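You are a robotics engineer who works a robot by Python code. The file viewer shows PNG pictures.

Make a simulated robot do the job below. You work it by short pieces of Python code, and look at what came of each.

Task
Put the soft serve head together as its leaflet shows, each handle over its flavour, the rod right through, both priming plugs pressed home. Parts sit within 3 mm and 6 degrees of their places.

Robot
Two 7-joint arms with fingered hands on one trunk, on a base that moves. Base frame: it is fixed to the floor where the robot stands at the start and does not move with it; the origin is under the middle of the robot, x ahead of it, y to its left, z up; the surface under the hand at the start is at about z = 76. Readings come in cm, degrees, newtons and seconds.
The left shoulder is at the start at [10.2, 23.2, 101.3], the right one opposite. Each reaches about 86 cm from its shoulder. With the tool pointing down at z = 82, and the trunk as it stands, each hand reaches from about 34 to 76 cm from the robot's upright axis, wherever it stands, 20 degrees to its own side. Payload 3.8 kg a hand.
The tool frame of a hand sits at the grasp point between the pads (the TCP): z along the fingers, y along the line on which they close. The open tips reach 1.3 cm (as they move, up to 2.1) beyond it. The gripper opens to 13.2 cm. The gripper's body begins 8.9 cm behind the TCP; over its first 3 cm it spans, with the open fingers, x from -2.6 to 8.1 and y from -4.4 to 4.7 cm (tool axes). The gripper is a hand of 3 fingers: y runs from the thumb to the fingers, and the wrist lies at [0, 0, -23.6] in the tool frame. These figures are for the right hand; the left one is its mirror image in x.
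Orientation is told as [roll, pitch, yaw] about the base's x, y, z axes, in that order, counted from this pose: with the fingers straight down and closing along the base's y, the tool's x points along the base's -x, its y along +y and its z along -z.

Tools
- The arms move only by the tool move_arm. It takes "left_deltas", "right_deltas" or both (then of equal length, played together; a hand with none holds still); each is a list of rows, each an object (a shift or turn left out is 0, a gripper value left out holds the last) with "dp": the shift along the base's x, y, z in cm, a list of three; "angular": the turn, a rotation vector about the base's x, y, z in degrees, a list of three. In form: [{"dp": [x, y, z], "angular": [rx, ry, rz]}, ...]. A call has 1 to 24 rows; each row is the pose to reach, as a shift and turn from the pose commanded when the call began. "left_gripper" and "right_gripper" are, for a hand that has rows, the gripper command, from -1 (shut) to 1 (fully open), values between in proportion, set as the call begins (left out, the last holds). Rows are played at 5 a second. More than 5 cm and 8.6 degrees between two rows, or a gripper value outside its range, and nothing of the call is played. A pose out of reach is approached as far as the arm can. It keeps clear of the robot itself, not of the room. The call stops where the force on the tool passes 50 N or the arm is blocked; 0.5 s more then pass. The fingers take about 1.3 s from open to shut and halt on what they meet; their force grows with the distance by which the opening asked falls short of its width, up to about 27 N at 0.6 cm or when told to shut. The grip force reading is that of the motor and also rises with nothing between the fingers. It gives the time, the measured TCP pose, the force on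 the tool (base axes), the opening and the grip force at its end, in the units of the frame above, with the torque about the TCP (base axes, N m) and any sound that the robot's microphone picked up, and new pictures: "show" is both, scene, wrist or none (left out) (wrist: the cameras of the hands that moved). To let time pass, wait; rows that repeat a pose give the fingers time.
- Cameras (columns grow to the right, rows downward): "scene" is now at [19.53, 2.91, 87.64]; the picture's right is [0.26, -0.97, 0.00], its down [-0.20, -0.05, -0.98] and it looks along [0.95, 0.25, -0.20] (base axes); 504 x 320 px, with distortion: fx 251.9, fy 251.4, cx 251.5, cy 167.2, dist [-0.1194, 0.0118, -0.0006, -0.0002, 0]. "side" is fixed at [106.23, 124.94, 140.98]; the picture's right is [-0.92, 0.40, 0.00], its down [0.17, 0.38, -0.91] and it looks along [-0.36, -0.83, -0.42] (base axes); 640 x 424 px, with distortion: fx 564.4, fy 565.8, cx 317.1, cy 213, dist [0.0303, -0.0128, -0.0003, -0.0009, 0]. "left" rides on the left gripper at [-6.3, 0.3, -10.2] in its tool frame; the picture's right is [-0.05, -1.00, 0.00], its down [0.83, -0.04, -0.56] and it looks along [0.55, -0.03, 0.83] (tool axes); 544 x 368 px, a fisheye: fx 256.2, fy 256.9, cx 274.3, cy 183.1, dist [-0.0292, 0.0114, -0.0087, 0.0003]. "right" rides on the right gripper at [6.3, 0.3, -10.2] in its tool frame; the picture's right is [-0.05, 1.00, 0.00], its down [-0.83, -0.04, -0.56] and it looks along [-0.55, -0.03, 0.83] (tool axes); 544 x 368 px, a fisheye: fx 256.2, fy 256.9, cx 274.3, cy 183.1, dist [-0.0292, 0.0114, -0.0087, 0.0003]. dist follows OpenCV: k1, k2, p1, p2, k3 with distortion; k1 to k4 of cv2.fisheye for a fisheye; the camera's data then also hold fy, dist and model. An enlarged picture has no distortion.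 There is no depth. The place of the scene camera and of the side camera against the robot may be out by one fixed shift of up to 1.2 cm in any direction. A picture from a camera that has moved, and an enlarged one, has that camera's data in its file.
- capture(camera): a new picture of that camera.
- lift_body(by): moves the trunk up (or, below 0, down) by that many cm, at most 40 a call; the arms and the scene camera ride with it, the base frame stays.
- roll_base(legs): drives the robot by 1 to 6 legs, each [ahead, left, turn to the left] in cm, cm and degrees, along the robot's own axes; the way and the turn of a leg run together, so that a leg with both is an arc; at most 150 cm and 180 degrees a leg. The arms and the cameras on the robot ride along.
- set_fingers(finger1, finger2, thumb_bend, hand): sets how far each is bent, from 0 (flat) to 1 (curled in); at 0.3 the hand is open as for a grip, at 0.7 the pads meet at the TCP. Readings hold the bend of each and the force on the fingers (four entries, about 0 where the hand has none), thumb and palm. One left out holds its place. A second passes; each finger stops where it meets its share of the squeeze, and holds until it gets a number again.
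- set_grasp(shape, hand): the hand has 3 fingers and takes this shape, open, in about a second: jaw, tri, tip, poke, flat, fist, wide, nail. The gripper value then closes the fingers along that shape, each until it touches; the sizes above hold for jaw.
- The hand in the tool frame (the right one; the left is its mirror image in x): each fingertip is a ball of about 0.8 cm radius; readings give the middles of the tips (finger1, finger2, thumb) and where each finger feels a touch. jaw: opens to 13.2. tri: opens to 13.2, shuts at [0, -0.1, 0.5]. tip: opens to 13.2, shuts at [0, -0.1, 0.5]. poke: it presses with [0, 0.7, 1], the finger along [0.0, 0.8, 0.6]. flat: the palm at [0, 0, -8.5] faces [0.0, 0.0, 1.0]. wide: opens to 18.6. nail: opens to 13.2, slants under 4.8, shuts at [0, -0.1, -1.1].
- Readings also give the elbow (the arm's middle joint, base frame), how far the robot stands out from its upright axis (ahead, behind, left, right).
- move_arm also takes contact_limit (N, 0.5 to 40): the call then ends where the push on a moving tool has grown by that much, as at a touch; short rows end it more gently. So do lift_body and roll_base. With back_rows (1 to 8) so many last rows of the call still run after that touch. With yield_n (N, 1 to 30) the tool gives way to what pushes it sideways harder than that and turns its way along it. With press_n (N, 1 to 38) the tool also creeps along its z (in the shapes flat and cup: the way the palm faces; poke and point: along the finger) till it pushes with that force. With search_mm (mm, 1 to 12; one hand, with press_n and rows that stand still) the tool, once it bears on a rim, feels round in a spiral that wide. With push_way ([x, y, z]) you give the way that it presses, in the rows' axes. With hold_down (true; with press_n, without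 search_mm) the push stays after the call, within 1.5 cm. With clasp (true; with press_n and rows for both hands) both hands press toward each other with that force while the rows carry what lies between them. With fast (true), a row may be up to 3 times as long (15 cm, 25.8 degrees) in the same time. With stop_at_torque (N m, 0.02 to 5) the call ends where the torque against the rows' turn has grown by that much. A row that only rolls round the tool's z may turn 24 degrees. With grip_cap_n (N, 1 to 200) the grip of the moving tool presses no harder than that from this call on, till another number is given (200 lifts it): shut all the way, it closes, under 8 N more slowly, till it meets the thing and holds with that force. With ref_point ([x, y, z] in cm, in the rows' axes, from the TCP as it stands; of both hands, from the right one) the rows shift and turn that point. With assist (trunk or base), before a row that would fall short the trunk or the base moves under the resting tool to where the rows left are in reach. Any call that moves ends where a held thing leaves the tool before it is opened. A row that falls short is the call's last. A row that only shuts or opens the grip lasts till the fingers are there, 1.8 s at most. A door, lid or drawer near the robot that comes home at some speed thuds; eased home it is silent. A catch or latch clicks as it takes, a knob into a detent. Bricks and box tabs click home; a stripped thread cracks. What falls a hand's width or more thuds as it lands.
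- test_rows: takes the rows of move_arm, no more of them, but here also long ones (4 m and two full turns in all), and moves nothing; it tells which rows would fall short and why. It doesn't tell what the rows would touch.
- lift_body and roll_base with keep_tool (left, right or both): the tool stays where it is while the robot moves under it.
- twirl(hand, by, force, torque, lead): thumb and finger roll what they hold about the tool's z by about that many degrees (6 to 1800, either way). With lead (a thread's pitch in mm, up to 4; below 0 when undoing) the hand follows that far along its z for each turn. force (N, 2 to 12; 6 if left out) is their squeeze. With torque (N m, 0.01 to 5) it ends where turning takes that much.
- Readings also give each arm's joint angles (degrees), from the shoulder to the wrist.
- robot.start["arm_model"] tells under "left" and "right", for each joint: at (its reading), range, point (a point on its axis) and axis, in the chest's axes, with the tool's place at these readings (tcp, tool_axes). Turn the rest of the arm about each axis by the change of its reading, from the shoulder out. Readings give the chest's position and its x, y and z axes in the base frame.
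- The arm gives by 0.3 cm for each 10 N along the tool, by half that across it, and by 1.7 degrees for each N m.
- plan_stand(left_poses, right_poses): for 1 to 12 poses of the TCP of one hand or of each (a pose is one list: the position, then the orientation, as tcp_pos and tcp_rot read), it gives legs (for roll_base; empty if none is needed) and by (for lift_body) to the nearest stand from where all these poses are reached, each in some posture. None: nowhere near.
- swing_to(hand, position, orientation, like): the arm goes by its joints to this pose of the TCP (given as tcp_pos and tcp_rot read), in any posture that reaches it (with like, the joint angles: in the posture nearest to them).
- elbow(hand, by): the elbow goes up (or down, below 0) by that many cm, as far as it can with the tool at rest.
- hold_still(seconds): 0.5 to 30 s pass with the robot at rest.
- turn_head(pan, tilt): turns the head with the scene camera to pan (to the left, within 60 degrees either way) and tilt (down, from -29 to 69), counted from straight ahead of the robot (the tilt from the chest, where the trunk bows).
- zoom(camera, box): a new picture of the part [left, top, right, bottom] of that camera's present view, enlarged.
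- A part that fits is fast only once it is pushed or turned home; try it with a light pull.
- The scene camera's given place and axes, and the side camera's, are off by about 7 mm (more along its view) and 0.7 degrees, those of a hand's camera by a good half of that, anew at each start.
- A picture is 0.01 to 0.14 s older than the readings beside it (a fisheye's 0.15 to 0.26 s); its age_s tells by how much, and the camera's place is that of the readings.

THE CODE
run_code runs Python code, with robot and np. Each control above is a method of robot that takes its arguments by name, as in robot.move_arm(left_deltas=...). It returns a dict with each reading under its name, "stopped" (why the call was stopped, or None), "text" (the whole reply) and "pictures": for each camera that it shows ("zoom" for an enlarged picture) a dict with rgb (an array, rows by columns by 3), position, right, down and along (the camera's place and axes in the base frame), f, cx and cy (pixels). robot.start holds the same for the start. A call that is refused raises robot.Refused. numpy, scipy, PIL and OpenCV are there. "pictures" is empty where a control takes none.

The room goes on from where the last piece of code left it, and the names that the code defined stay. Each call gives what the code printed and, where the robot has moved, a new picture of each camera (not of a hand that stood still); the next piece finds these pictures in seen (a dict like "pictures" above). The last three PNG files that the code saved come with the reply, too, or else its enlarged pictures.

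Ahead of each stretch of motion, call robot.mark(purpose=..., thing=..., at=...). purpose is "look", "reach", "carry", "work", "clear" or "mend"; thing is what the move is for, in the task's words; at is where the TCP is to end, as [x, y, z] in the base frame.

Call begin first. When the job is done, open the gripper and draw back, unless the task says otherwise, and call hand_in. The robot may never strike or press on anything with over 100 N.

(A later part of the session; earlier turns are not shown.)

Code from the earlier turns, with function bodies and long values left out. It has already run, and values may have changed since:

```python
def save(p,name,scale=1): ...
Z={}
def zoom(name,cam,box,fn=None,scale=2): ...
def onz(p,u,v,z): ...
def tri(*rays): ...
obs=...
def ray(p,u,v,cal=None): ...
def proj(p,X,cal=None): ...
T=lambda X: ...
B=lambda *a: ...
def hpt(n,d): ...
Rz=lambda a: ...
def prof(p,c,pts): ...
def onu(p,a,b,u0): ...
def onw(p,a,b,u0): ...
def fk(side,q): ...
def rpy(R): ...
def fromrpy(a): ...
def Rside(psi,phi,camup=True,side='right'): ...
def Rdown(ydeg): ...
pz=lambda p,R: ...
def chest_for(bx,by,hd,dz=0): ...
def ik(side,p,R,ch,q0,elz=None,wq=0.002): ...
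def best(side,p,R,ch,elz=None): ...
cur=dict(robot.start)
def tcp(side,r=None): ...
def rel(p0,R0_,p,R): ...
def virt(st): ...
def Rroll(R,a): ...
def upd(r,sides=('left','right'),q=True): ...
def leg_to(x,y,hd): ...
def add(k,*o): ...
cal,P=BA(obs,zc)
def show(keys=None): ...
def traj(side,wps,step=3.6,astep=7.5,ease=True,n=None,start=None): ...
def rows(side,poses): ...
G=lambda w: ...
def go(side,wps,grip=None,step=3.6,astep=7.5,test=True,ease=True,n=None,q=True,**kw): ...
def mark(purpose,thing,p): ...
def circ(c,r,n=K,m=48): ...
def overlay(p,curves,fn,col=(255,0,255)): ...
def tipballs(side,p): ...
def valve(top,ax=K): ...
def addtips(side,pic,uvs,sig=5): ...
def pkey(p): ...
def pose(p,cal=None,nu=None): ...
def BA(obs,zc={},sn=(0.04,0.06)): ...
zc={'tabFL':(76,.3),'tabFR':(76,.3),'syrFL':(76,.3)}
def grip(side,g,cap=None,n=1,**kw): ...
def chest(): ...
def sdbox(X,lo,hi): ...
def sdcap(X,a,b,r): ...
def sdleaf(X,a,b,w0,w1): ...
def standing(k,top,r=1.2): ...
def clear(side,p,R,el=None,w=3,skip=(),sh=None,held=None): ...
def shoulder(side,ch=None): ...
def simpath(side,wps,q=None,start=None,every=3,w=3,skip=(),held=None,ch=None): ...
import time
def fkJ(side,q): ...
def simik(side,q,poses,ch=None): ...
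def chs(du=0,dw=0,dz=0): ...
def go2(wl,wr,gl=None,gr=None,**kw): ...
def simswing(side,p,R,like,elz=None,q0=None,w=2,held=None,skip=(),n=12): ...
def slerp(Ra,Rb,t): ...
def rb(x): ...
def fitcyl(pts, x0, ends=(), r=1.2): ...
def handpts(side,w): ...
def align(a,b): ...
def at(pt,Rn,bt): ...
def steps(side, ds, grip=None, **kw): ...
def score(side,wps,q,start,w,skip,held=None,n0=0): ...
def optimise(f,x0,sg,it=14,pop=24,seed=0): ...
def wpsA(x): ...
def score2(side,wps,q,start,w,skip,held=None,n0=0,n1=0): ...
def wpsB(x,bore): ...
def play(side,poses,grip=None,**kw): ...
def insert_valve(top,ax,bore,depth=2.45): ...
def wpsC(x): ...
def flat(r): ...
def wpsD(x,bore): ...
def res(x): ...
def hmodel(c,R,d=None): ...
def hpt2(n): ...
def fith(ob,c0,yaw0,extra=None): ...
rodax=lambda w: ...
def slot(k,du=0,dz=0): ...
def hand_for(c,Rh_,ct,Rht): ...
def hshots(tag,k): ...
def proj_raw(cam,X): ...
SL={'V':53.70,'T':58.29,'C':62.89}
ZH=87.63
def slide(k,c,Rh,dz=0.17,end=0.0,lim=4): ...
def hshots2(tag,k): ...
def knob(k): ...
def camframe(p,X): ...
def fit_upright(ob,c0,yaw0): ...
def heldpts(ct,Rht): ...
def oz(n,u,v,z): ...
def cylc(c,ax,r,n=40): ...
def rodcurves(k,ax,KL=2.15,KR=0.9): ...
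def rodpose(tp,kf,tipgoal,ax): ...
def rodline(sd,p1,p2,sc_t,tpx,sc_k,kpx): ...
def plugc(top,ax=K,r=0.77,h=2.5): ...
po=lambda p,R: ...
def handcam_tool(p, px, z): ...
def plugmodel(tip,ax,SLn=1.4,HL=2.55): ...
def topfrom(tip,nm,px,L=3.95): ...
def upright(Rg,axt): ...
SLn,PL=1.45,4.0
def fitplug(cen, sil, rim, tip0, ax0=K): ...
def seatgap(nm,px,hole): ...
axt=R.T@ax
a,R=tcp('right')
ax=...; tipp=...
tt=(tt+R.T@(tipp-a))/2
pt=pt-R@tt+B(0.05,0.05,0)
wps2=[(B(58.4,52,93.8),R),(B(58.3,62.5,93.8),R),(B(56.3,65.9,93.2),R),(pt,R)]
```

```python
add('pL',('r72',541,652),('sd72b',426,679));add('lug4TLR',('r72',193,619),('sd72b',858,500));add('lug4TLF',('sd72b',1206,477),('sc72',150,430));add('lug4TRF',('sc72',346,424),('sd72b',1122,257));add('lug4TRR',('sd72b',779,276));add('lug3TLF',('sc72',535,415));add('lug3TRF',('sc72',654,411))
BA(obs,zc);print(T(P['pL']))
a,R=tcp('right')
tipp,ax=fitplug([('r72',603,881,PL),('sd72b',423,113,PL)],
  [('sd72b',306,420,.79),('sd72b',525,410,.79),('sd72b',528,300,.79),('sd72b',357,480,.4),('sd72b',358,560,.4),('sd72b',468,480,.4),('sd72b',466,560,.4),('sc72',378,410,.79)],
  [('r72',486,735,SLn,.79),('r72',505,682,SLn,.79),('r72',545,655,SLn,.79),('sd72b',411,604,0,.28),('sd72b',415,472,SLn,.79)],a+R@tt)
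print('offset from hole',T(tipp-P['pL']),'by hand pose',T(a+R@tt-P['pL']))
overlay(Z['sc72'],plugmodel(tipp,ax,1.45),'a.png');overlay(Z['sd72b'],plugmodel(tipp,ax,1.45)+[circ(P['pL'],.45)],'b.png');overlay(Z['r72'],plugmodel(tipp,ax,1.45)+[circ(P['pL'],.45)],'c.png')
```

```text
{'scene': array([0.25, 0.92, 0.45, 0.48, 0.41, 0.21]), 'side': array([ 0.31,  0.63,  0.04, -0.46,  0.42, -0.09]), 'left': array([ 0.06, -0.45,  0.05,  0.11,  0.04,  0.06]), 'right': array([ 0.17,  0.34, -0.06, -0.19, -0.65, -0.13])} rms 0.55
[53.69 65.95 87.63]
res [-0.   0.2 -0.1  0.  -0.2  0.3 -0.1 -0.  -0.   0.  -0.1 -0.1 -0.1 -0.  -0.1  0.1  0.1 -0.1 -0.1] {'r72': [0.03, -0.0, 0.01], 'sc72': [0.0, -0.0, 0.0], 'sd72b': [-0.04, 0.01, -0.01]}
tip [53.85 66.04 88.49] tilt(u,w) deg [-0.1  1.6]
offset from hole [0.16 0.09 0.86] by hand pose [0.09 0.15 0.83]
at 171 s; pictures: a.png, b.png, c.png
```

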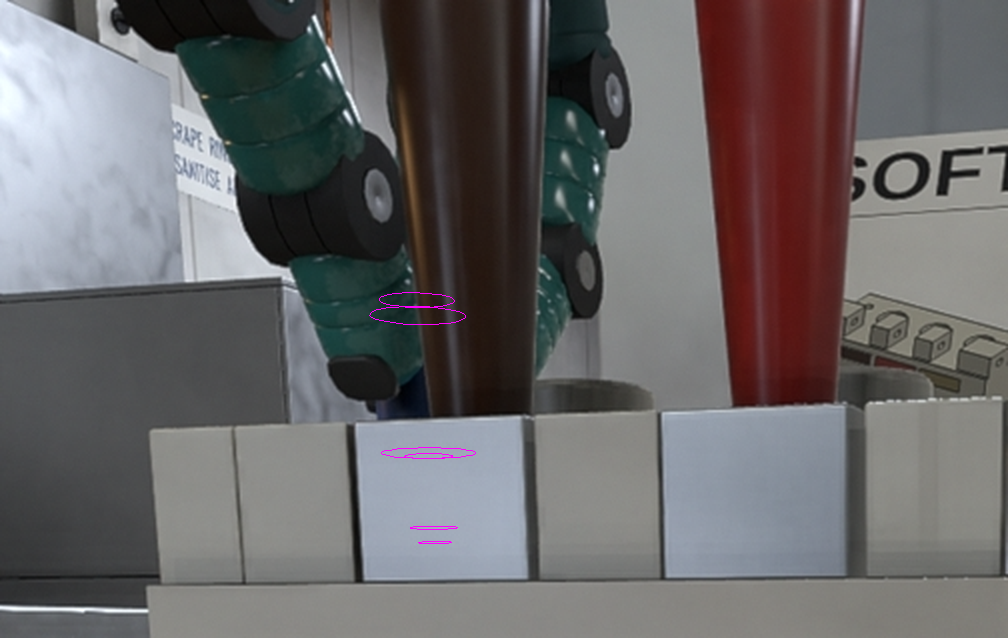

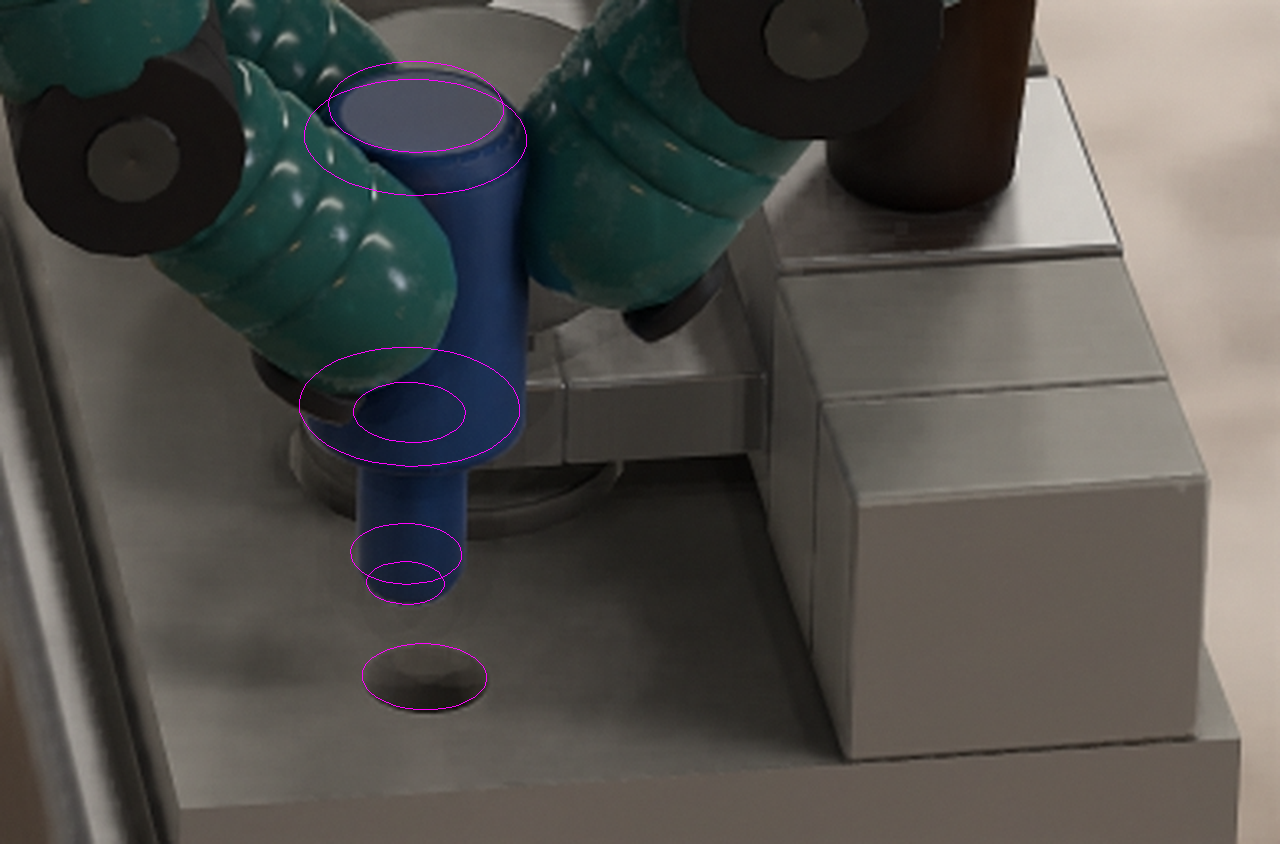

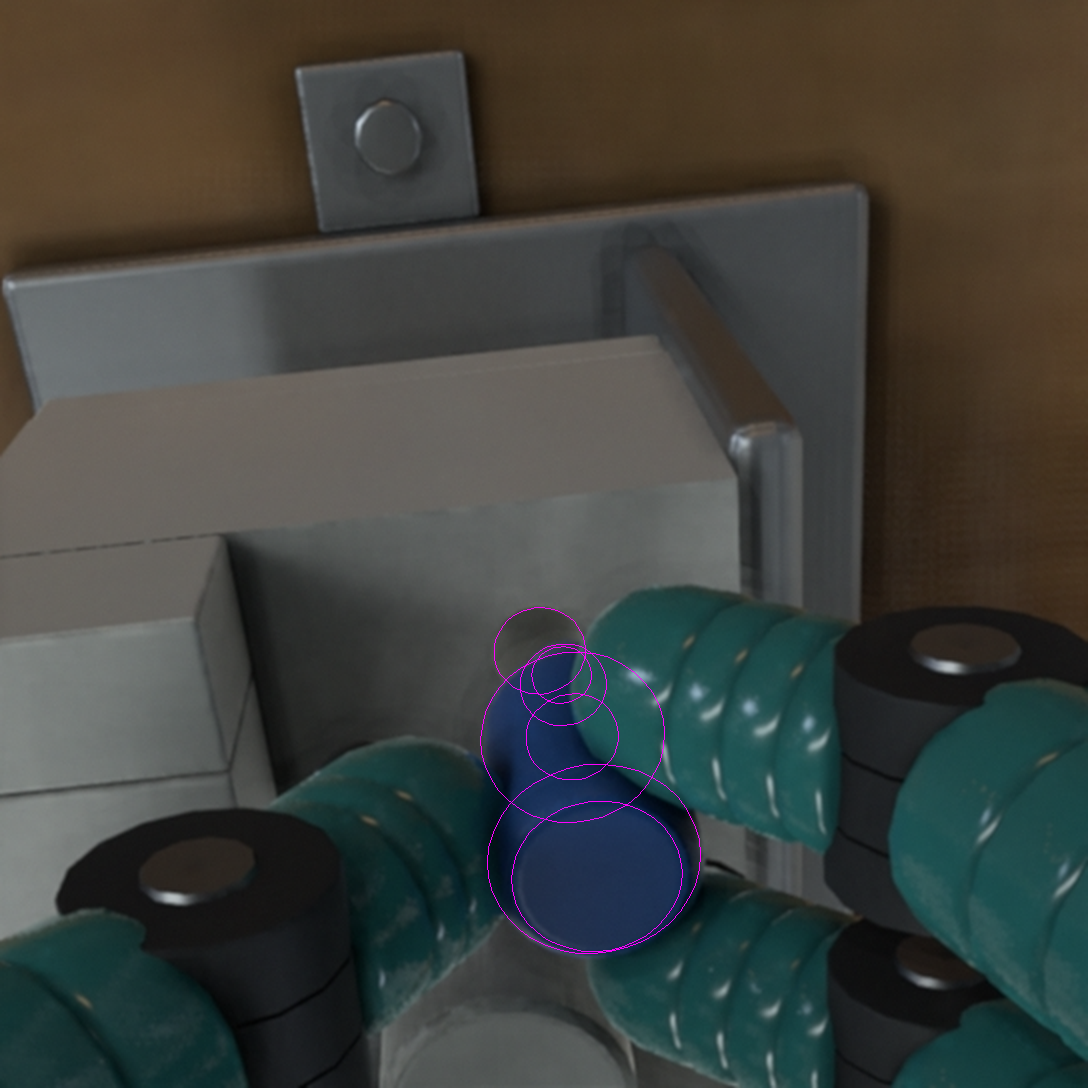

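```python
a,R=tcp('right')
mark('work','second priming plug into its hole',a+B(-.12,-.09,-2.25))
ds=[(-.08,-.06,-.2),(-.12,-.1,-.42),(-.12,-.1,-.6)]+[(-.12,-.1,float(-z)) for z in np.arange(.75,2.26,.15)]
r=steps('right',ds,contact_limit=6)
print([l for l in r['text'].split('\n') if 'touch' in l or 'heard' in l])
time.sleep(.35)
zoom('r73','right',[200,50,350,200],'a.png')
zoom('sd73','side',[313,252,363,287],'b.png')
```

```text
t 174.8 stopped None
right T [53.02 66.08 89.66] rot [3.7, 0.4, -108.1] F [ 0.36 -0.52  1.8 ] tq [-0.04  0.01 -0.02] w 0.89 gf 20.0 
   q [140.5, 15.1, -75.9, 68.4, 101.6, -93.6, 86.5] elbow [ 45.78  36.41 110.21]
[[1.16, 1.0, 0.38], [-1.2, 1.12, 0.41], [0.01, -1.01, 0.31]] [8.2, 7.3, 0.0, 0.1, 12.9, 0.1]
[]
['right_touch: [[0.75, 0.78, 0.41], [-0.62, 0.81, 0.37], [-0.03, -0.36, 0.25]]']
at 175 s; pictures: scene, right, side, a.png, b.png
```

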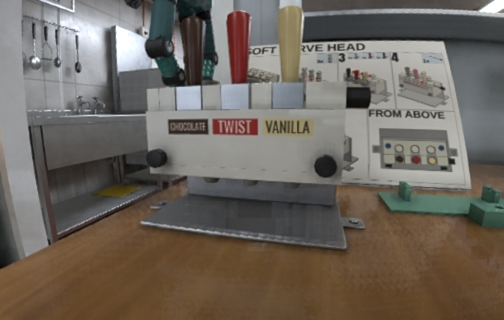

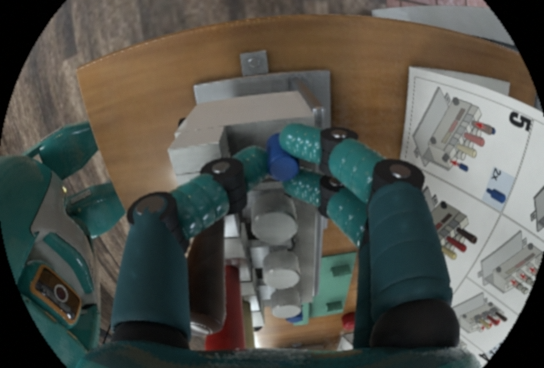

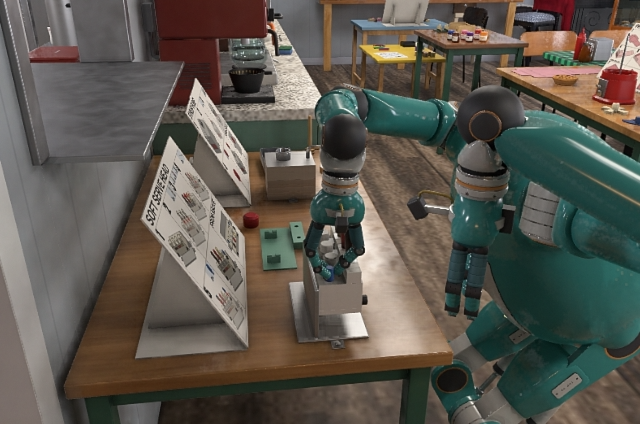

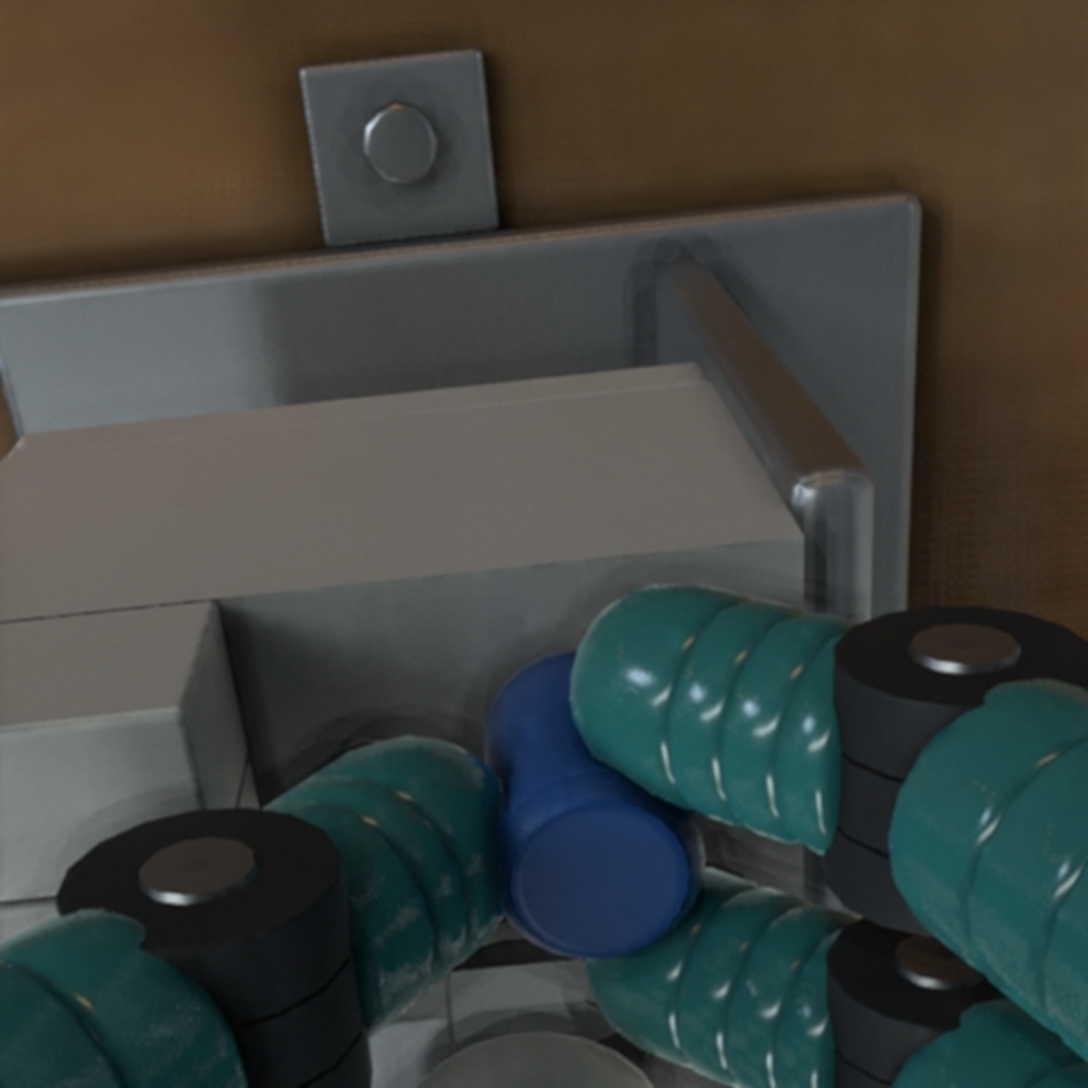

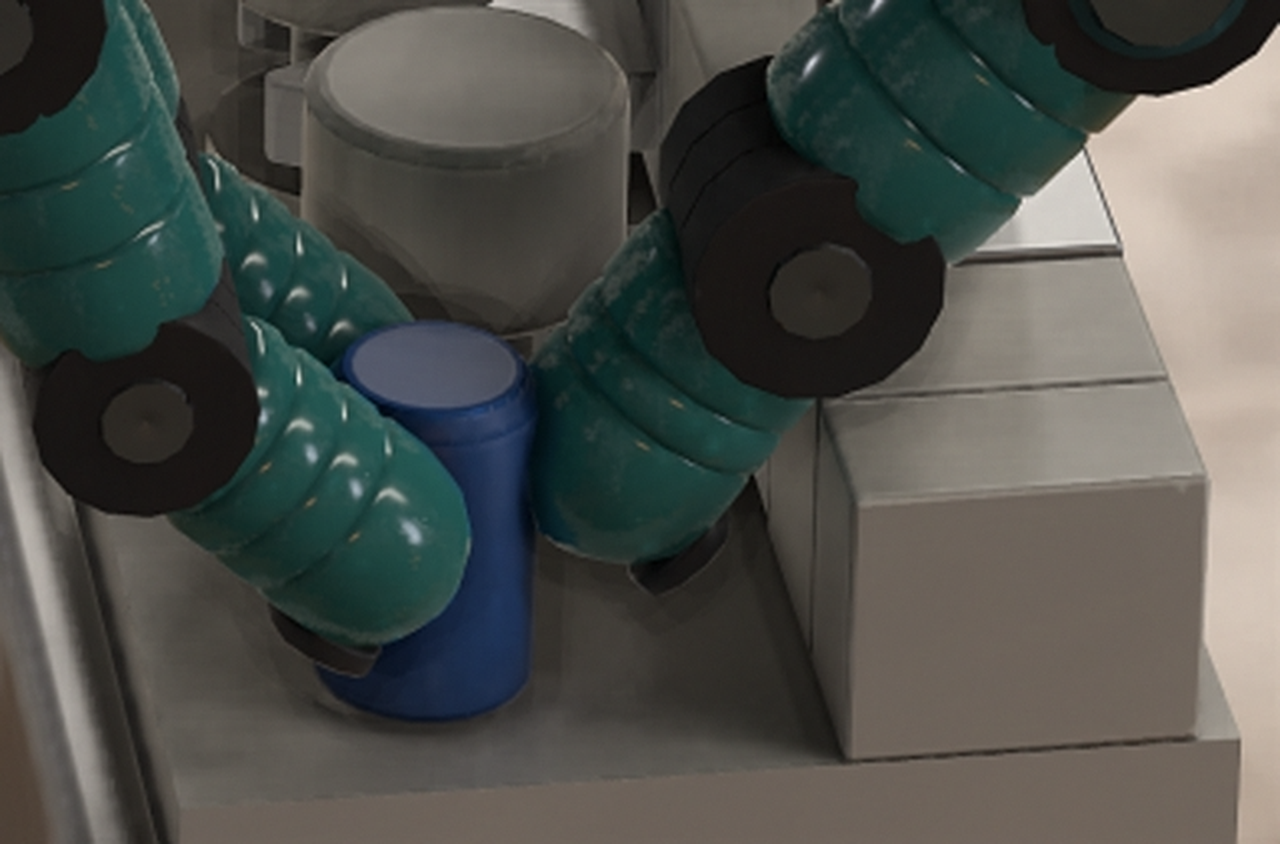

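```python
a,R=tcp('right')
mark('work','press the second priming plug home',a+B(0,0,-.3))
ds=[(0.05,0,float(-z)) for z in np.arange(.1,.95,.1)]
r=steps('right',ds,contact_limit=13)
print([l for l in r['text'].split('\n') if 'touch' in l or 'heard' in l])
time.sleep(.35)
zoom('sd74','side',[313,252,363,287],'b.png')
```

```text
t 177.3 stopped stopped in row 9 (right hand): the force on the tool changed by as much as was asked; the commanded pose now lies on the row's line, as far along as the tool got
right T [53.25 66.03 89.66] rot [4.2, 0.8, -108.2] F [-0.47  0.18  3.1 ] tq [-0.01 -0.02  0.02] w 0.94 gf 22.8 
   q [140.2, 15.2, -75.7, 68.9, 101.0, -93.4, 86.9] elbow [ 46.03  36.41 110.45]
[[1.16, 1.0, 0.38], [-1.24, 1.02, 0.38], [0.01, -1.01, 0.31]] [11.8, 12.0, 0.1, 0.0, 20.0, 0.0]
['heard: snap', "stopped in row 9 (right hand): the force on the tool changed by as much as was asked; the commanded pose now lies on the row's line, as far along as the tool got"]
['right_touch: [[0.79, 0.68, 0.41], [-0.74, 0.75, 0.35], [-0.12, -0.34, 0.3]]', 'heard: snap']
at 177 s; pictures: scene, side, b.png
```

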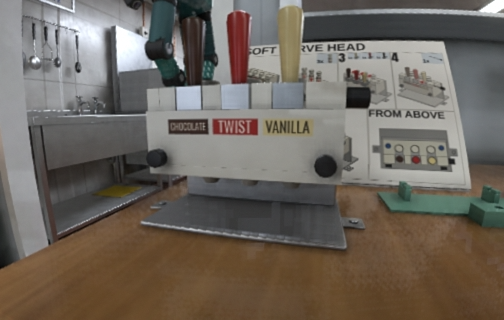

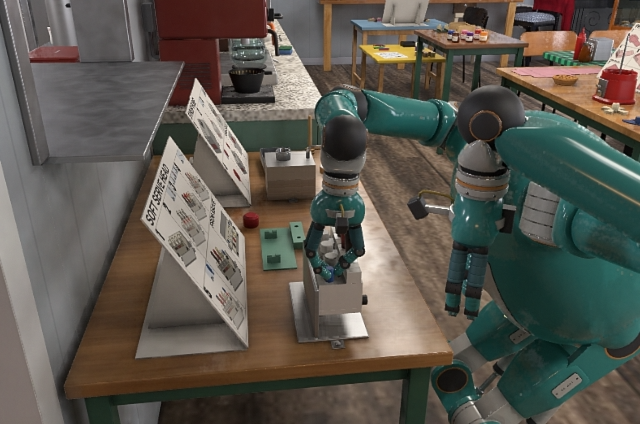

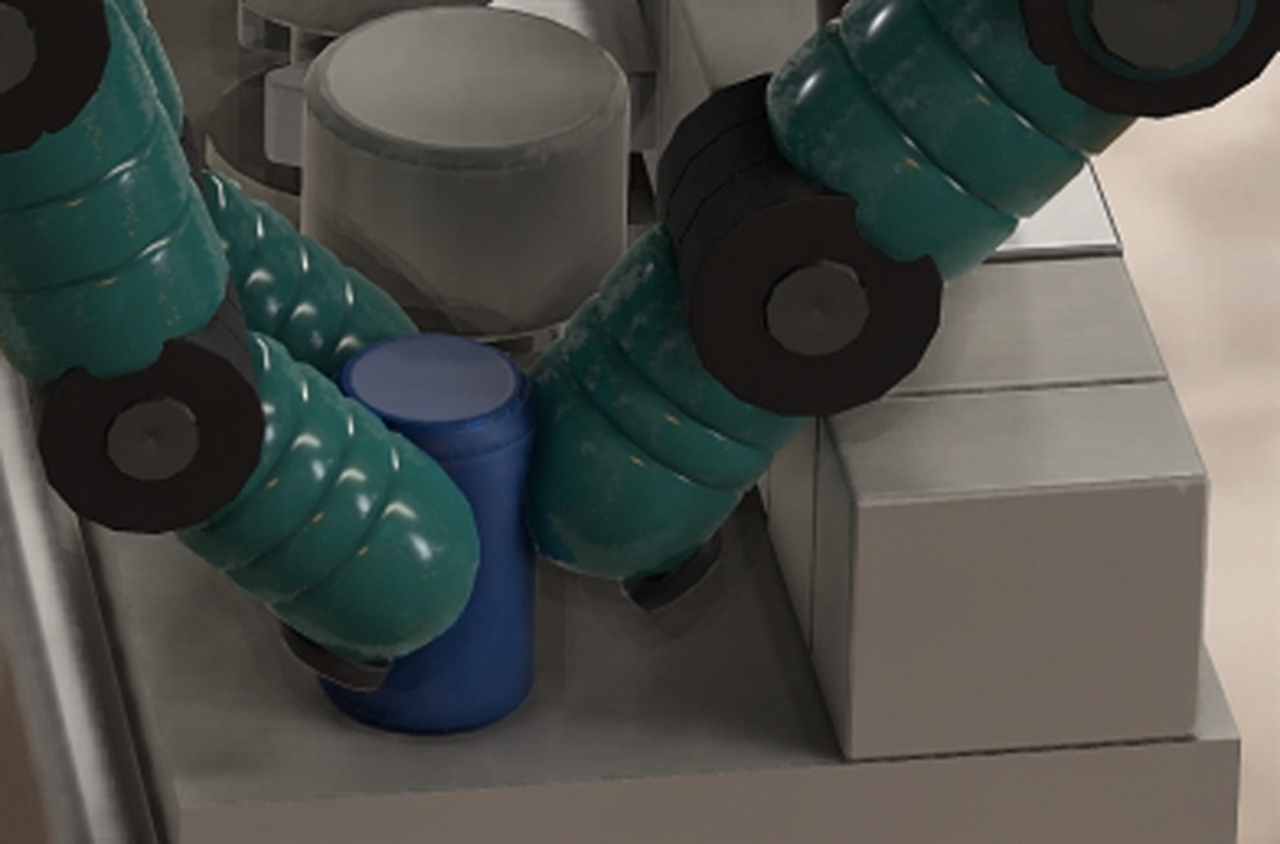

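```python
a,R=tcp('right')
mark('work','light pull on the second priming plug',a+B(0,0,.1))
r=steps('right',[(0,0,.17),(0,0,.32)])
time.sleep(.3)
zoom('sd75','side',[313,252,363,287],'b.png')
```

```text
t 178.1 stopped None
right T [53.12 66.06 89.74] rot [3.9, 0.7, -108.1] F [-0.82 -0.03 -2.5 ] tq [0.   0.02 0.01] w 0.85 gf 21.8 
   q [140.3, 15.2, -75.6, 68.8, 101.1, -93.6, 86.8] elbow [ 45.79  36.79 110.31]
[[1.16, 1.0, 0.38], [-1.23, 1.1, 0.4], [0.01, -1.01, 0.31]] [9.5, 9.1, 0.1, 0.0, 13.8, 0.0]
[]
at 178 s; pictures: scene, side, b.png
```

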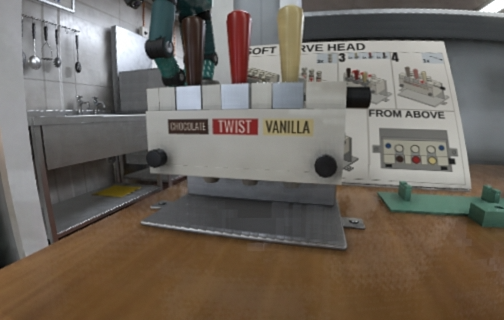

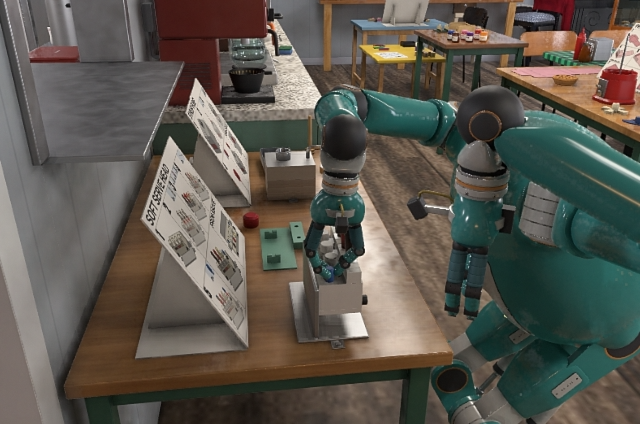

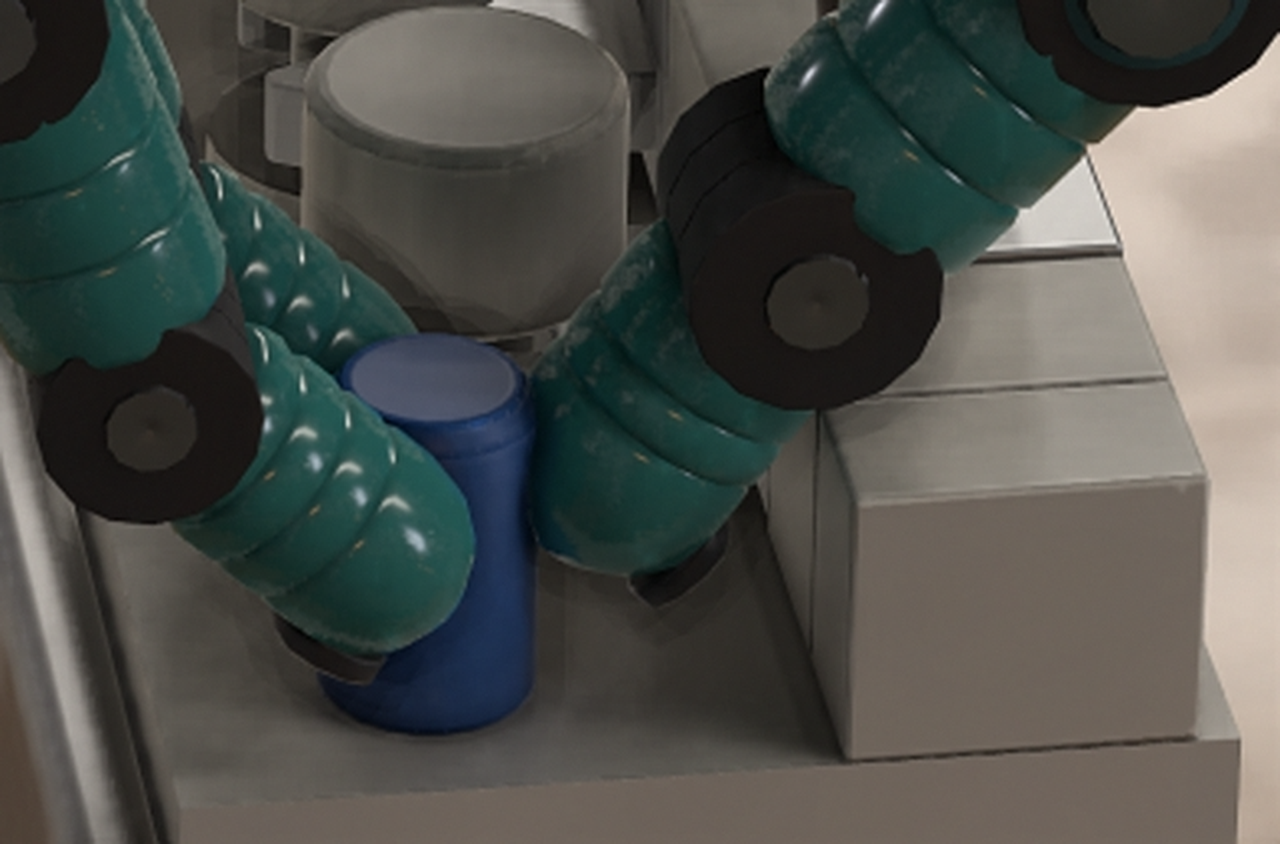

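```python
a,R=tcp('right')
mark('clear','second priming plug',B(42,46,102))
r=steps('right',[(.1,0,.03),(.25,0,.3),(.32,.05,.9),(.4,.15,1.9),(.6,.3,3.6),(.9,.3,6),(1.0,.2,8.3),(1.0,0,9.6)],grip=G(1.5))
time.sleep(.3)
zoom('r76','right',[170,60,390,330],'a.png')
a,R=tcp('right');Re=Rdown(10)
wps=[(B(51,61,101.5),R),(B(42,46,102),Re)]
simpath('right',wps,w=6,every=2);
```

```text
t 180.2 stopped None
right T [54.09 65.92 99.53] rot [4.0, 0.9, -108.2] F [ 0.71 -0.32  0.  ] tq [-0.04 -0.01 -0.01] w 1.48 gf 0.0 
   q [148.8, 12.7, -70.1, 53.7, 104.0, -103.5, 78.5] elbow [ 43.34  38.83 114.64]
[[1.22, 1.58, 0.46], [-1.23, 1.51, 0.52], [0.02, -1.62, 0.38]] [0.0, 0.0, 0.0, 0.0, 0.1, 0.1]
[]
0 [ 53.  64. 100.] [ 148.   17.  -69.   61.  105. -104.   82.] 0.0 el [ 44.  36. 115.] [('kC', 2.5), ('kT', 5.6)]
2 [ 50.  59. 102.] [ 146.   28.  -66.   80.  110. -105.   90.] 0.0 el [ 46.  30. 116.] [('kT', 4.7), ('kC', 5.8)]
4 [ 46.  53. 102.] [ 144.   38.  -62.   96.  115. -106.   92.] 0.0 el [ 46.  24. 116.] [('kV', 4.2), ('kT', 5.4)]
6 [ 43.  47. 102.] [ 142.   47.  -58.  108.  121. -107.   92.] 0.0 el [ 46.  19. 115.] [('kV', 6.4), ('kT', 9.6)]
7 [ 42.  46. 102.] [ 141.   49.  -57.  110.  123. -107.   92.] 0.0 el [ 45.  18. 115.] [('kV', 7.3), ('kT', 10.7)]
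at 180 s; pictures: scene, right, side, a.png
```

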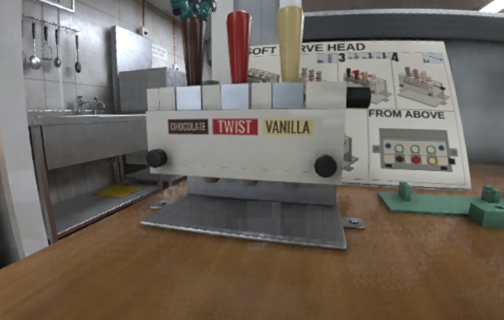

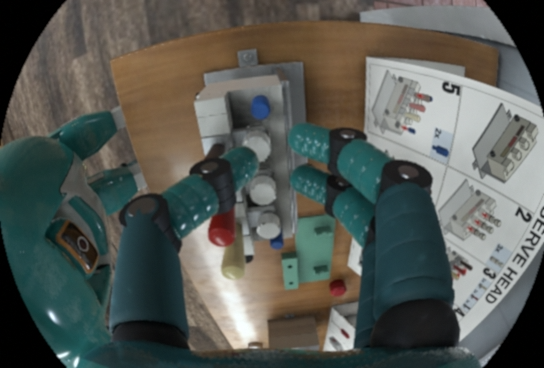

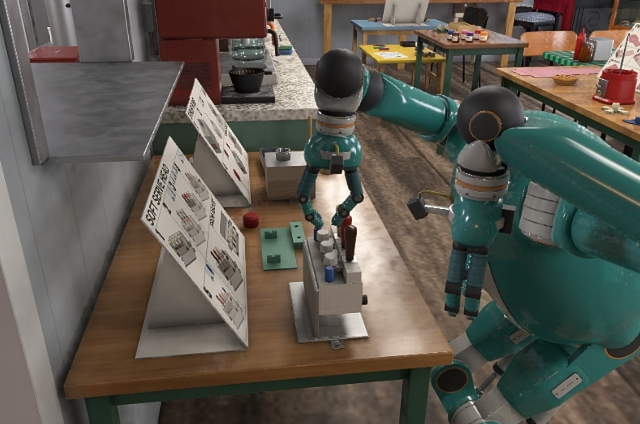

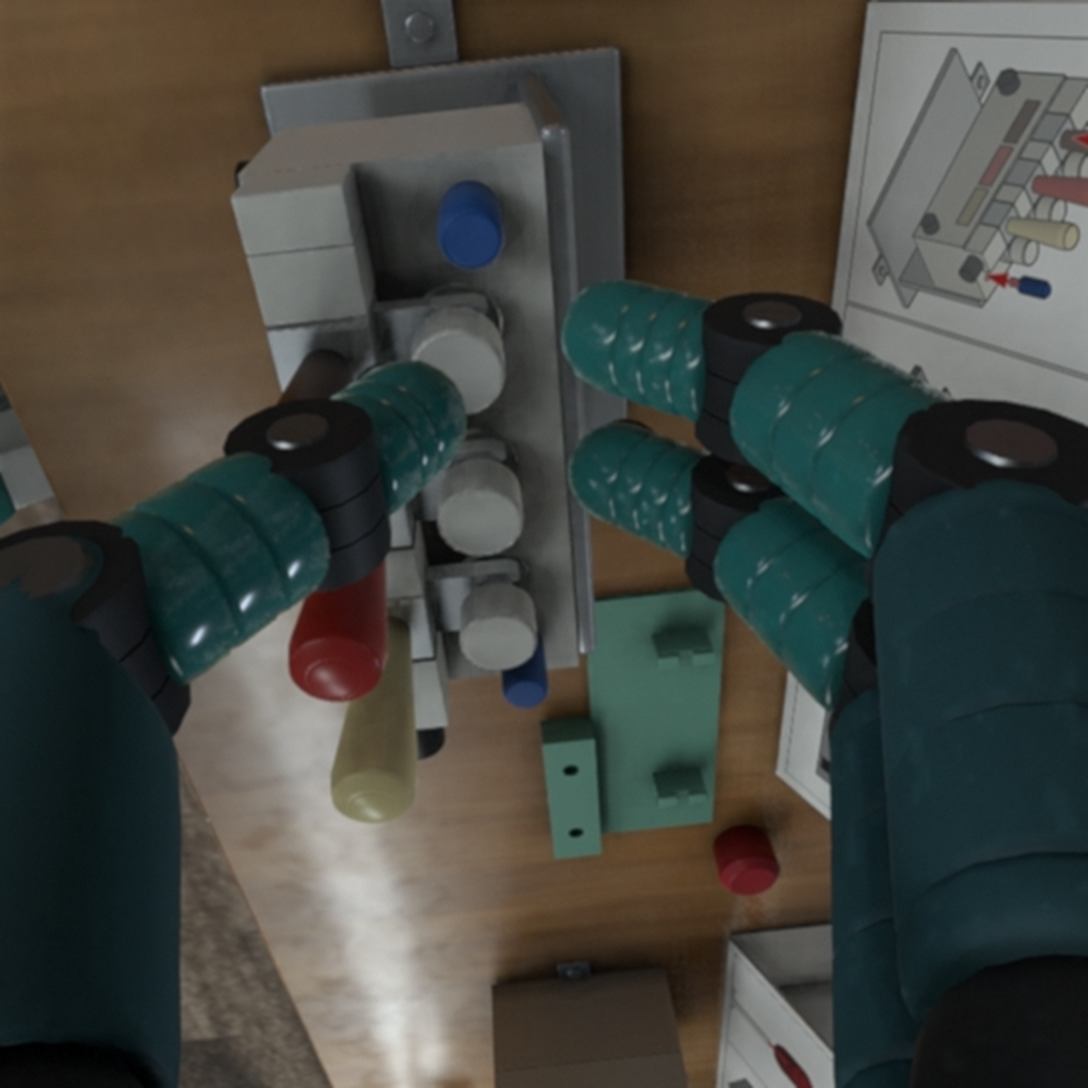

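```python
wps=[(B(52.5,61,101.8),R),(B(44,36,101),Rdown(10))]
simpath('right',wps,w=13,every=3)
mark('clear','soft serve head',B(44,36,101))
r=go('right',wps,grip=1.0)
time.sleep(.3)
zoom('sc77','scene',[130,0,390,165],'a.png')
zoom('sd77','side',[290,198,385,292],'b.png')
zoom('sc77b','scene',[140,72,380,120],'c.png')
```

```text
0 [ 54.  64. 100.] [ 148.   16.  -69.   59.  105. -104.   81.] 0.0 el [ 44.  37. 115.] [('kC', 3.4), ('kT', 6.2)]
3 [ 51.  55. 102.] [ 145.   34.  -65.   84.  110. -106.   87.] 0.0 el [ 46.  27. 116.] [('kV', 6.4), ('kT', 6.8)]
6 [ 47.  46. 102.] [ 140.   49.  -60.  103.  117. -108.   87.] 0.0 el [ 46.  18. 115.] [('kV', 7.9), ('pR', 10.7)]
9 [ 44.  37. 101.] [ 135.   64.  -55.  116.  123. -110.   82.] 0.0 el [ 43.  10. 113.] [('kV', 13.2), ('lug1', 13.6)]
10 [ 44.  36. 101.] [ 135.   66.  -54.  118.  124. -110.   81.] 0.0 el [ 42.   9. 113.] [('kV', 14.2), ('lug1', 14.3)]
t 182.7 stopped None
right T [ 44.09  36.11 100.99] rot [-0.2, -0.5, -95.7] F [ 0.7  -0.63 -0.5 ] tq [-0.    0.01 -0.06] w 13.03 gf 0.1 
   q [142.4, 69.4, -64.8, 117.5, 125.8, -104.6, 76.4] elbow [ 40.04   7.91 116.07]
["right joints allow a turn about the tool's z of: [100.0, -250.0]"]
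at 183 s; pictures: scene, right, side, a.png, b.png, c.png
```

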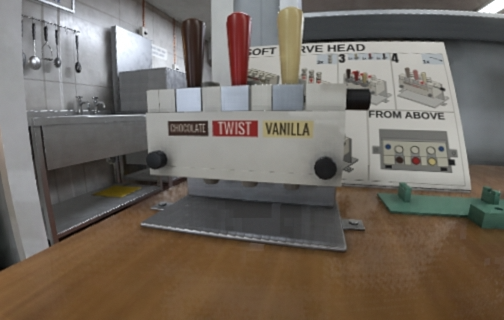

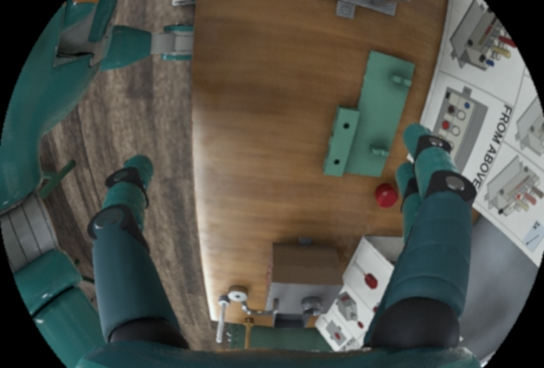

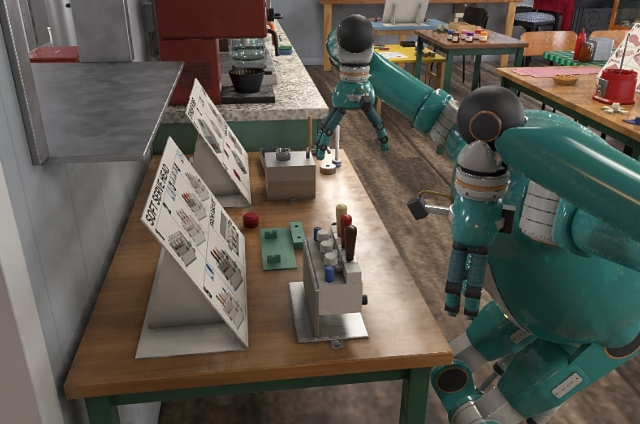

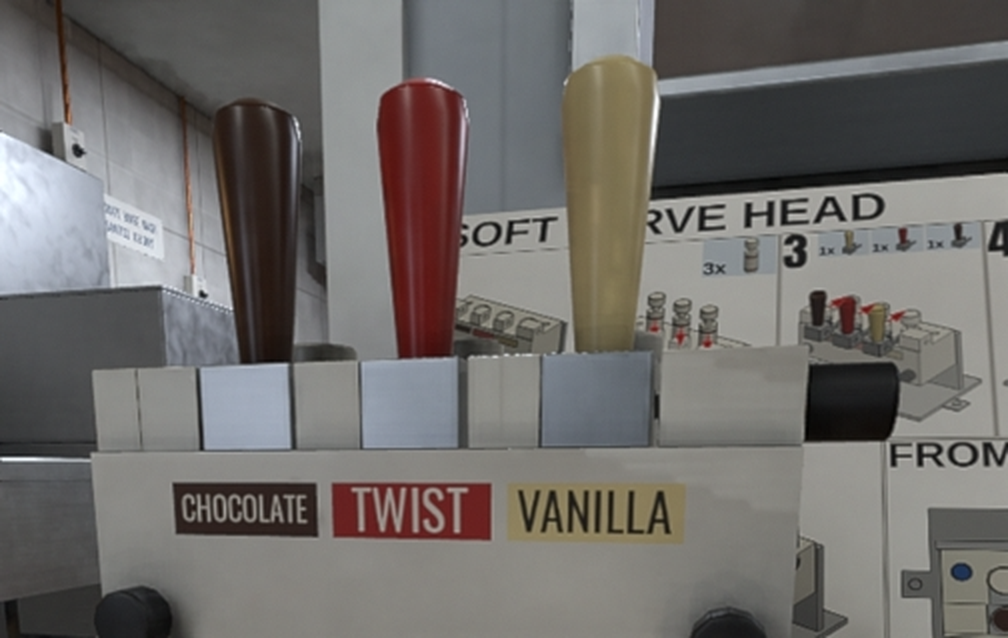

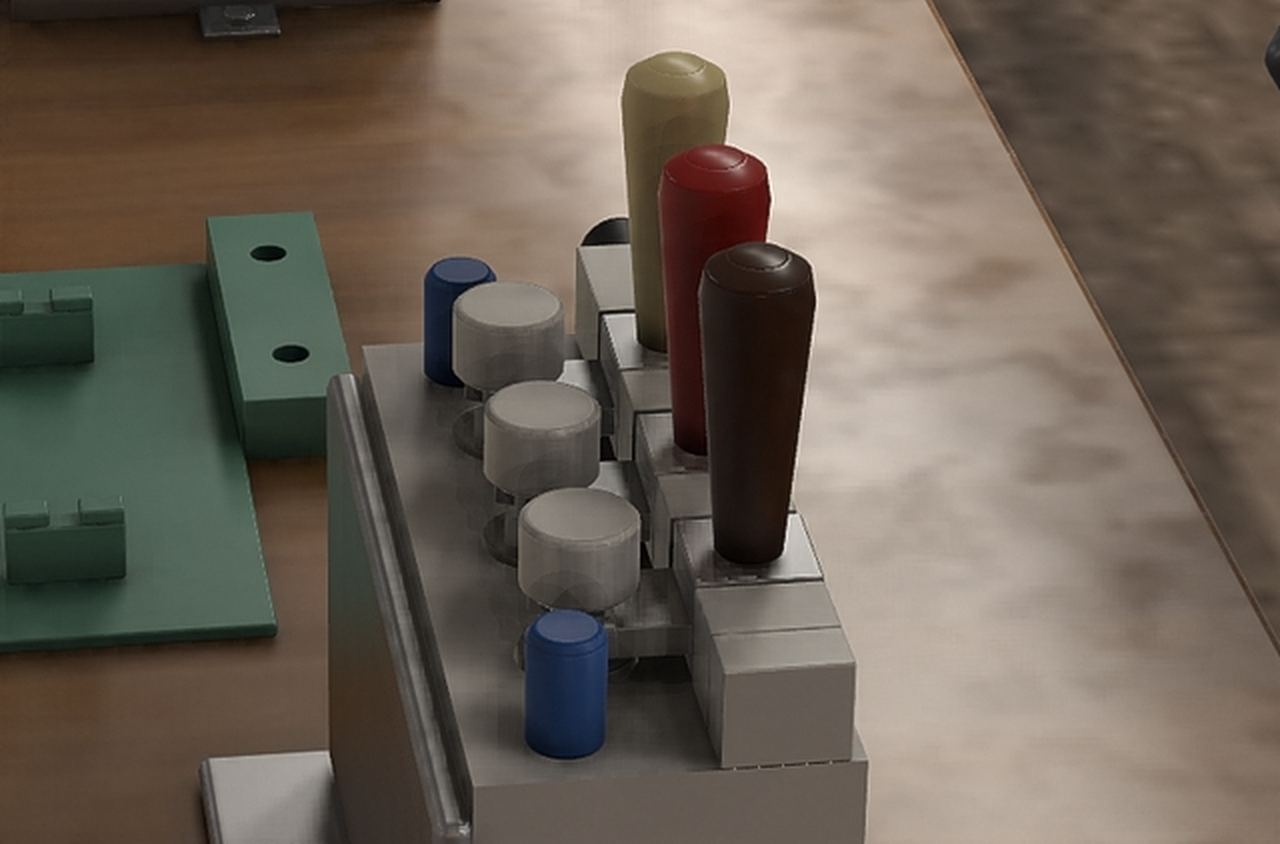

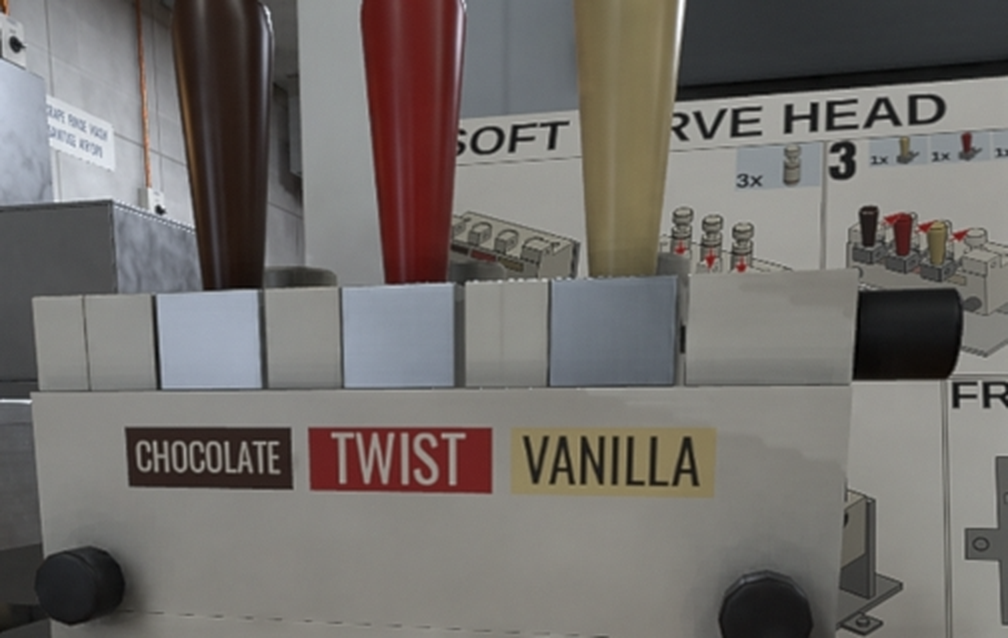

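```python
for nm,px,h in [('plug R',(460,269),'pR'),('plug L',(565,627),'pL'),('valve V',(508,304),'hV'),('valve T',(542,404),'hT'),('valve C',(579,514),'hC')]:
    X=seatgap('sd77',px,P[h]);print(nm,X.round(2),'hole',T(P[h]).round(2))
for k,l,rr,tp_ in [('C',161,260,(760,256)),('T',343,453,(716,157)),('V',550,673,(676,64))]:
    u0=rodax(SL[k])+.04-1.27
    wl,wr=T(onu(Z['sc77b'],l,330,u0))[1],T(onu(Z['sc77b'],rr+1,330,u0))[1]
    o,d=ray(Z['sd77'],*tp_);X=T(o+d*(ZH+8.62-o[2])/d[2])
    print(k,'block middle w',round((wl+wr)/2,2),'knob top',X.round(2))
for a_,b_ in[('lug1TLF','lug2TRF'),('lug2TLF','lug3TRF'),('lug3TLF','lug4TRF')]: print('slot middle',(T(P[a_]+P[b_])/2).round(2))
```

```text
plug R [53.55 50.57 90.17] hole [53.53 50.57 87.59]
plug L [53.71 65.95 90.13] hole [53.69 65.95 87.63]
valve V [52.96 53.63 90.81] hole [52.89 53.64 87.62]
valve T [52.95 58.27 90.86] hole [52.95 58.27 87.63]
valve C [52.94 62.85 90.83] hole [52.99 62.84 87.62]
C block middle w 62.89 knob top [49.44 62.75 96.25]
T block middle w 58.41 knob top [49.45 58.24 96.25]
V block middle w 53.8 knob top [49.44 53.65 96.25]
slot middle [48.18 53.7  89.78]
slot middle [48.22 58.3  89.8 ]
slot middle [48.26 62.9  89.8 ]
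at 183 s; pictures: none, as the robot has not moved
```

Request:
hand_in()

```text
Handed in.
```

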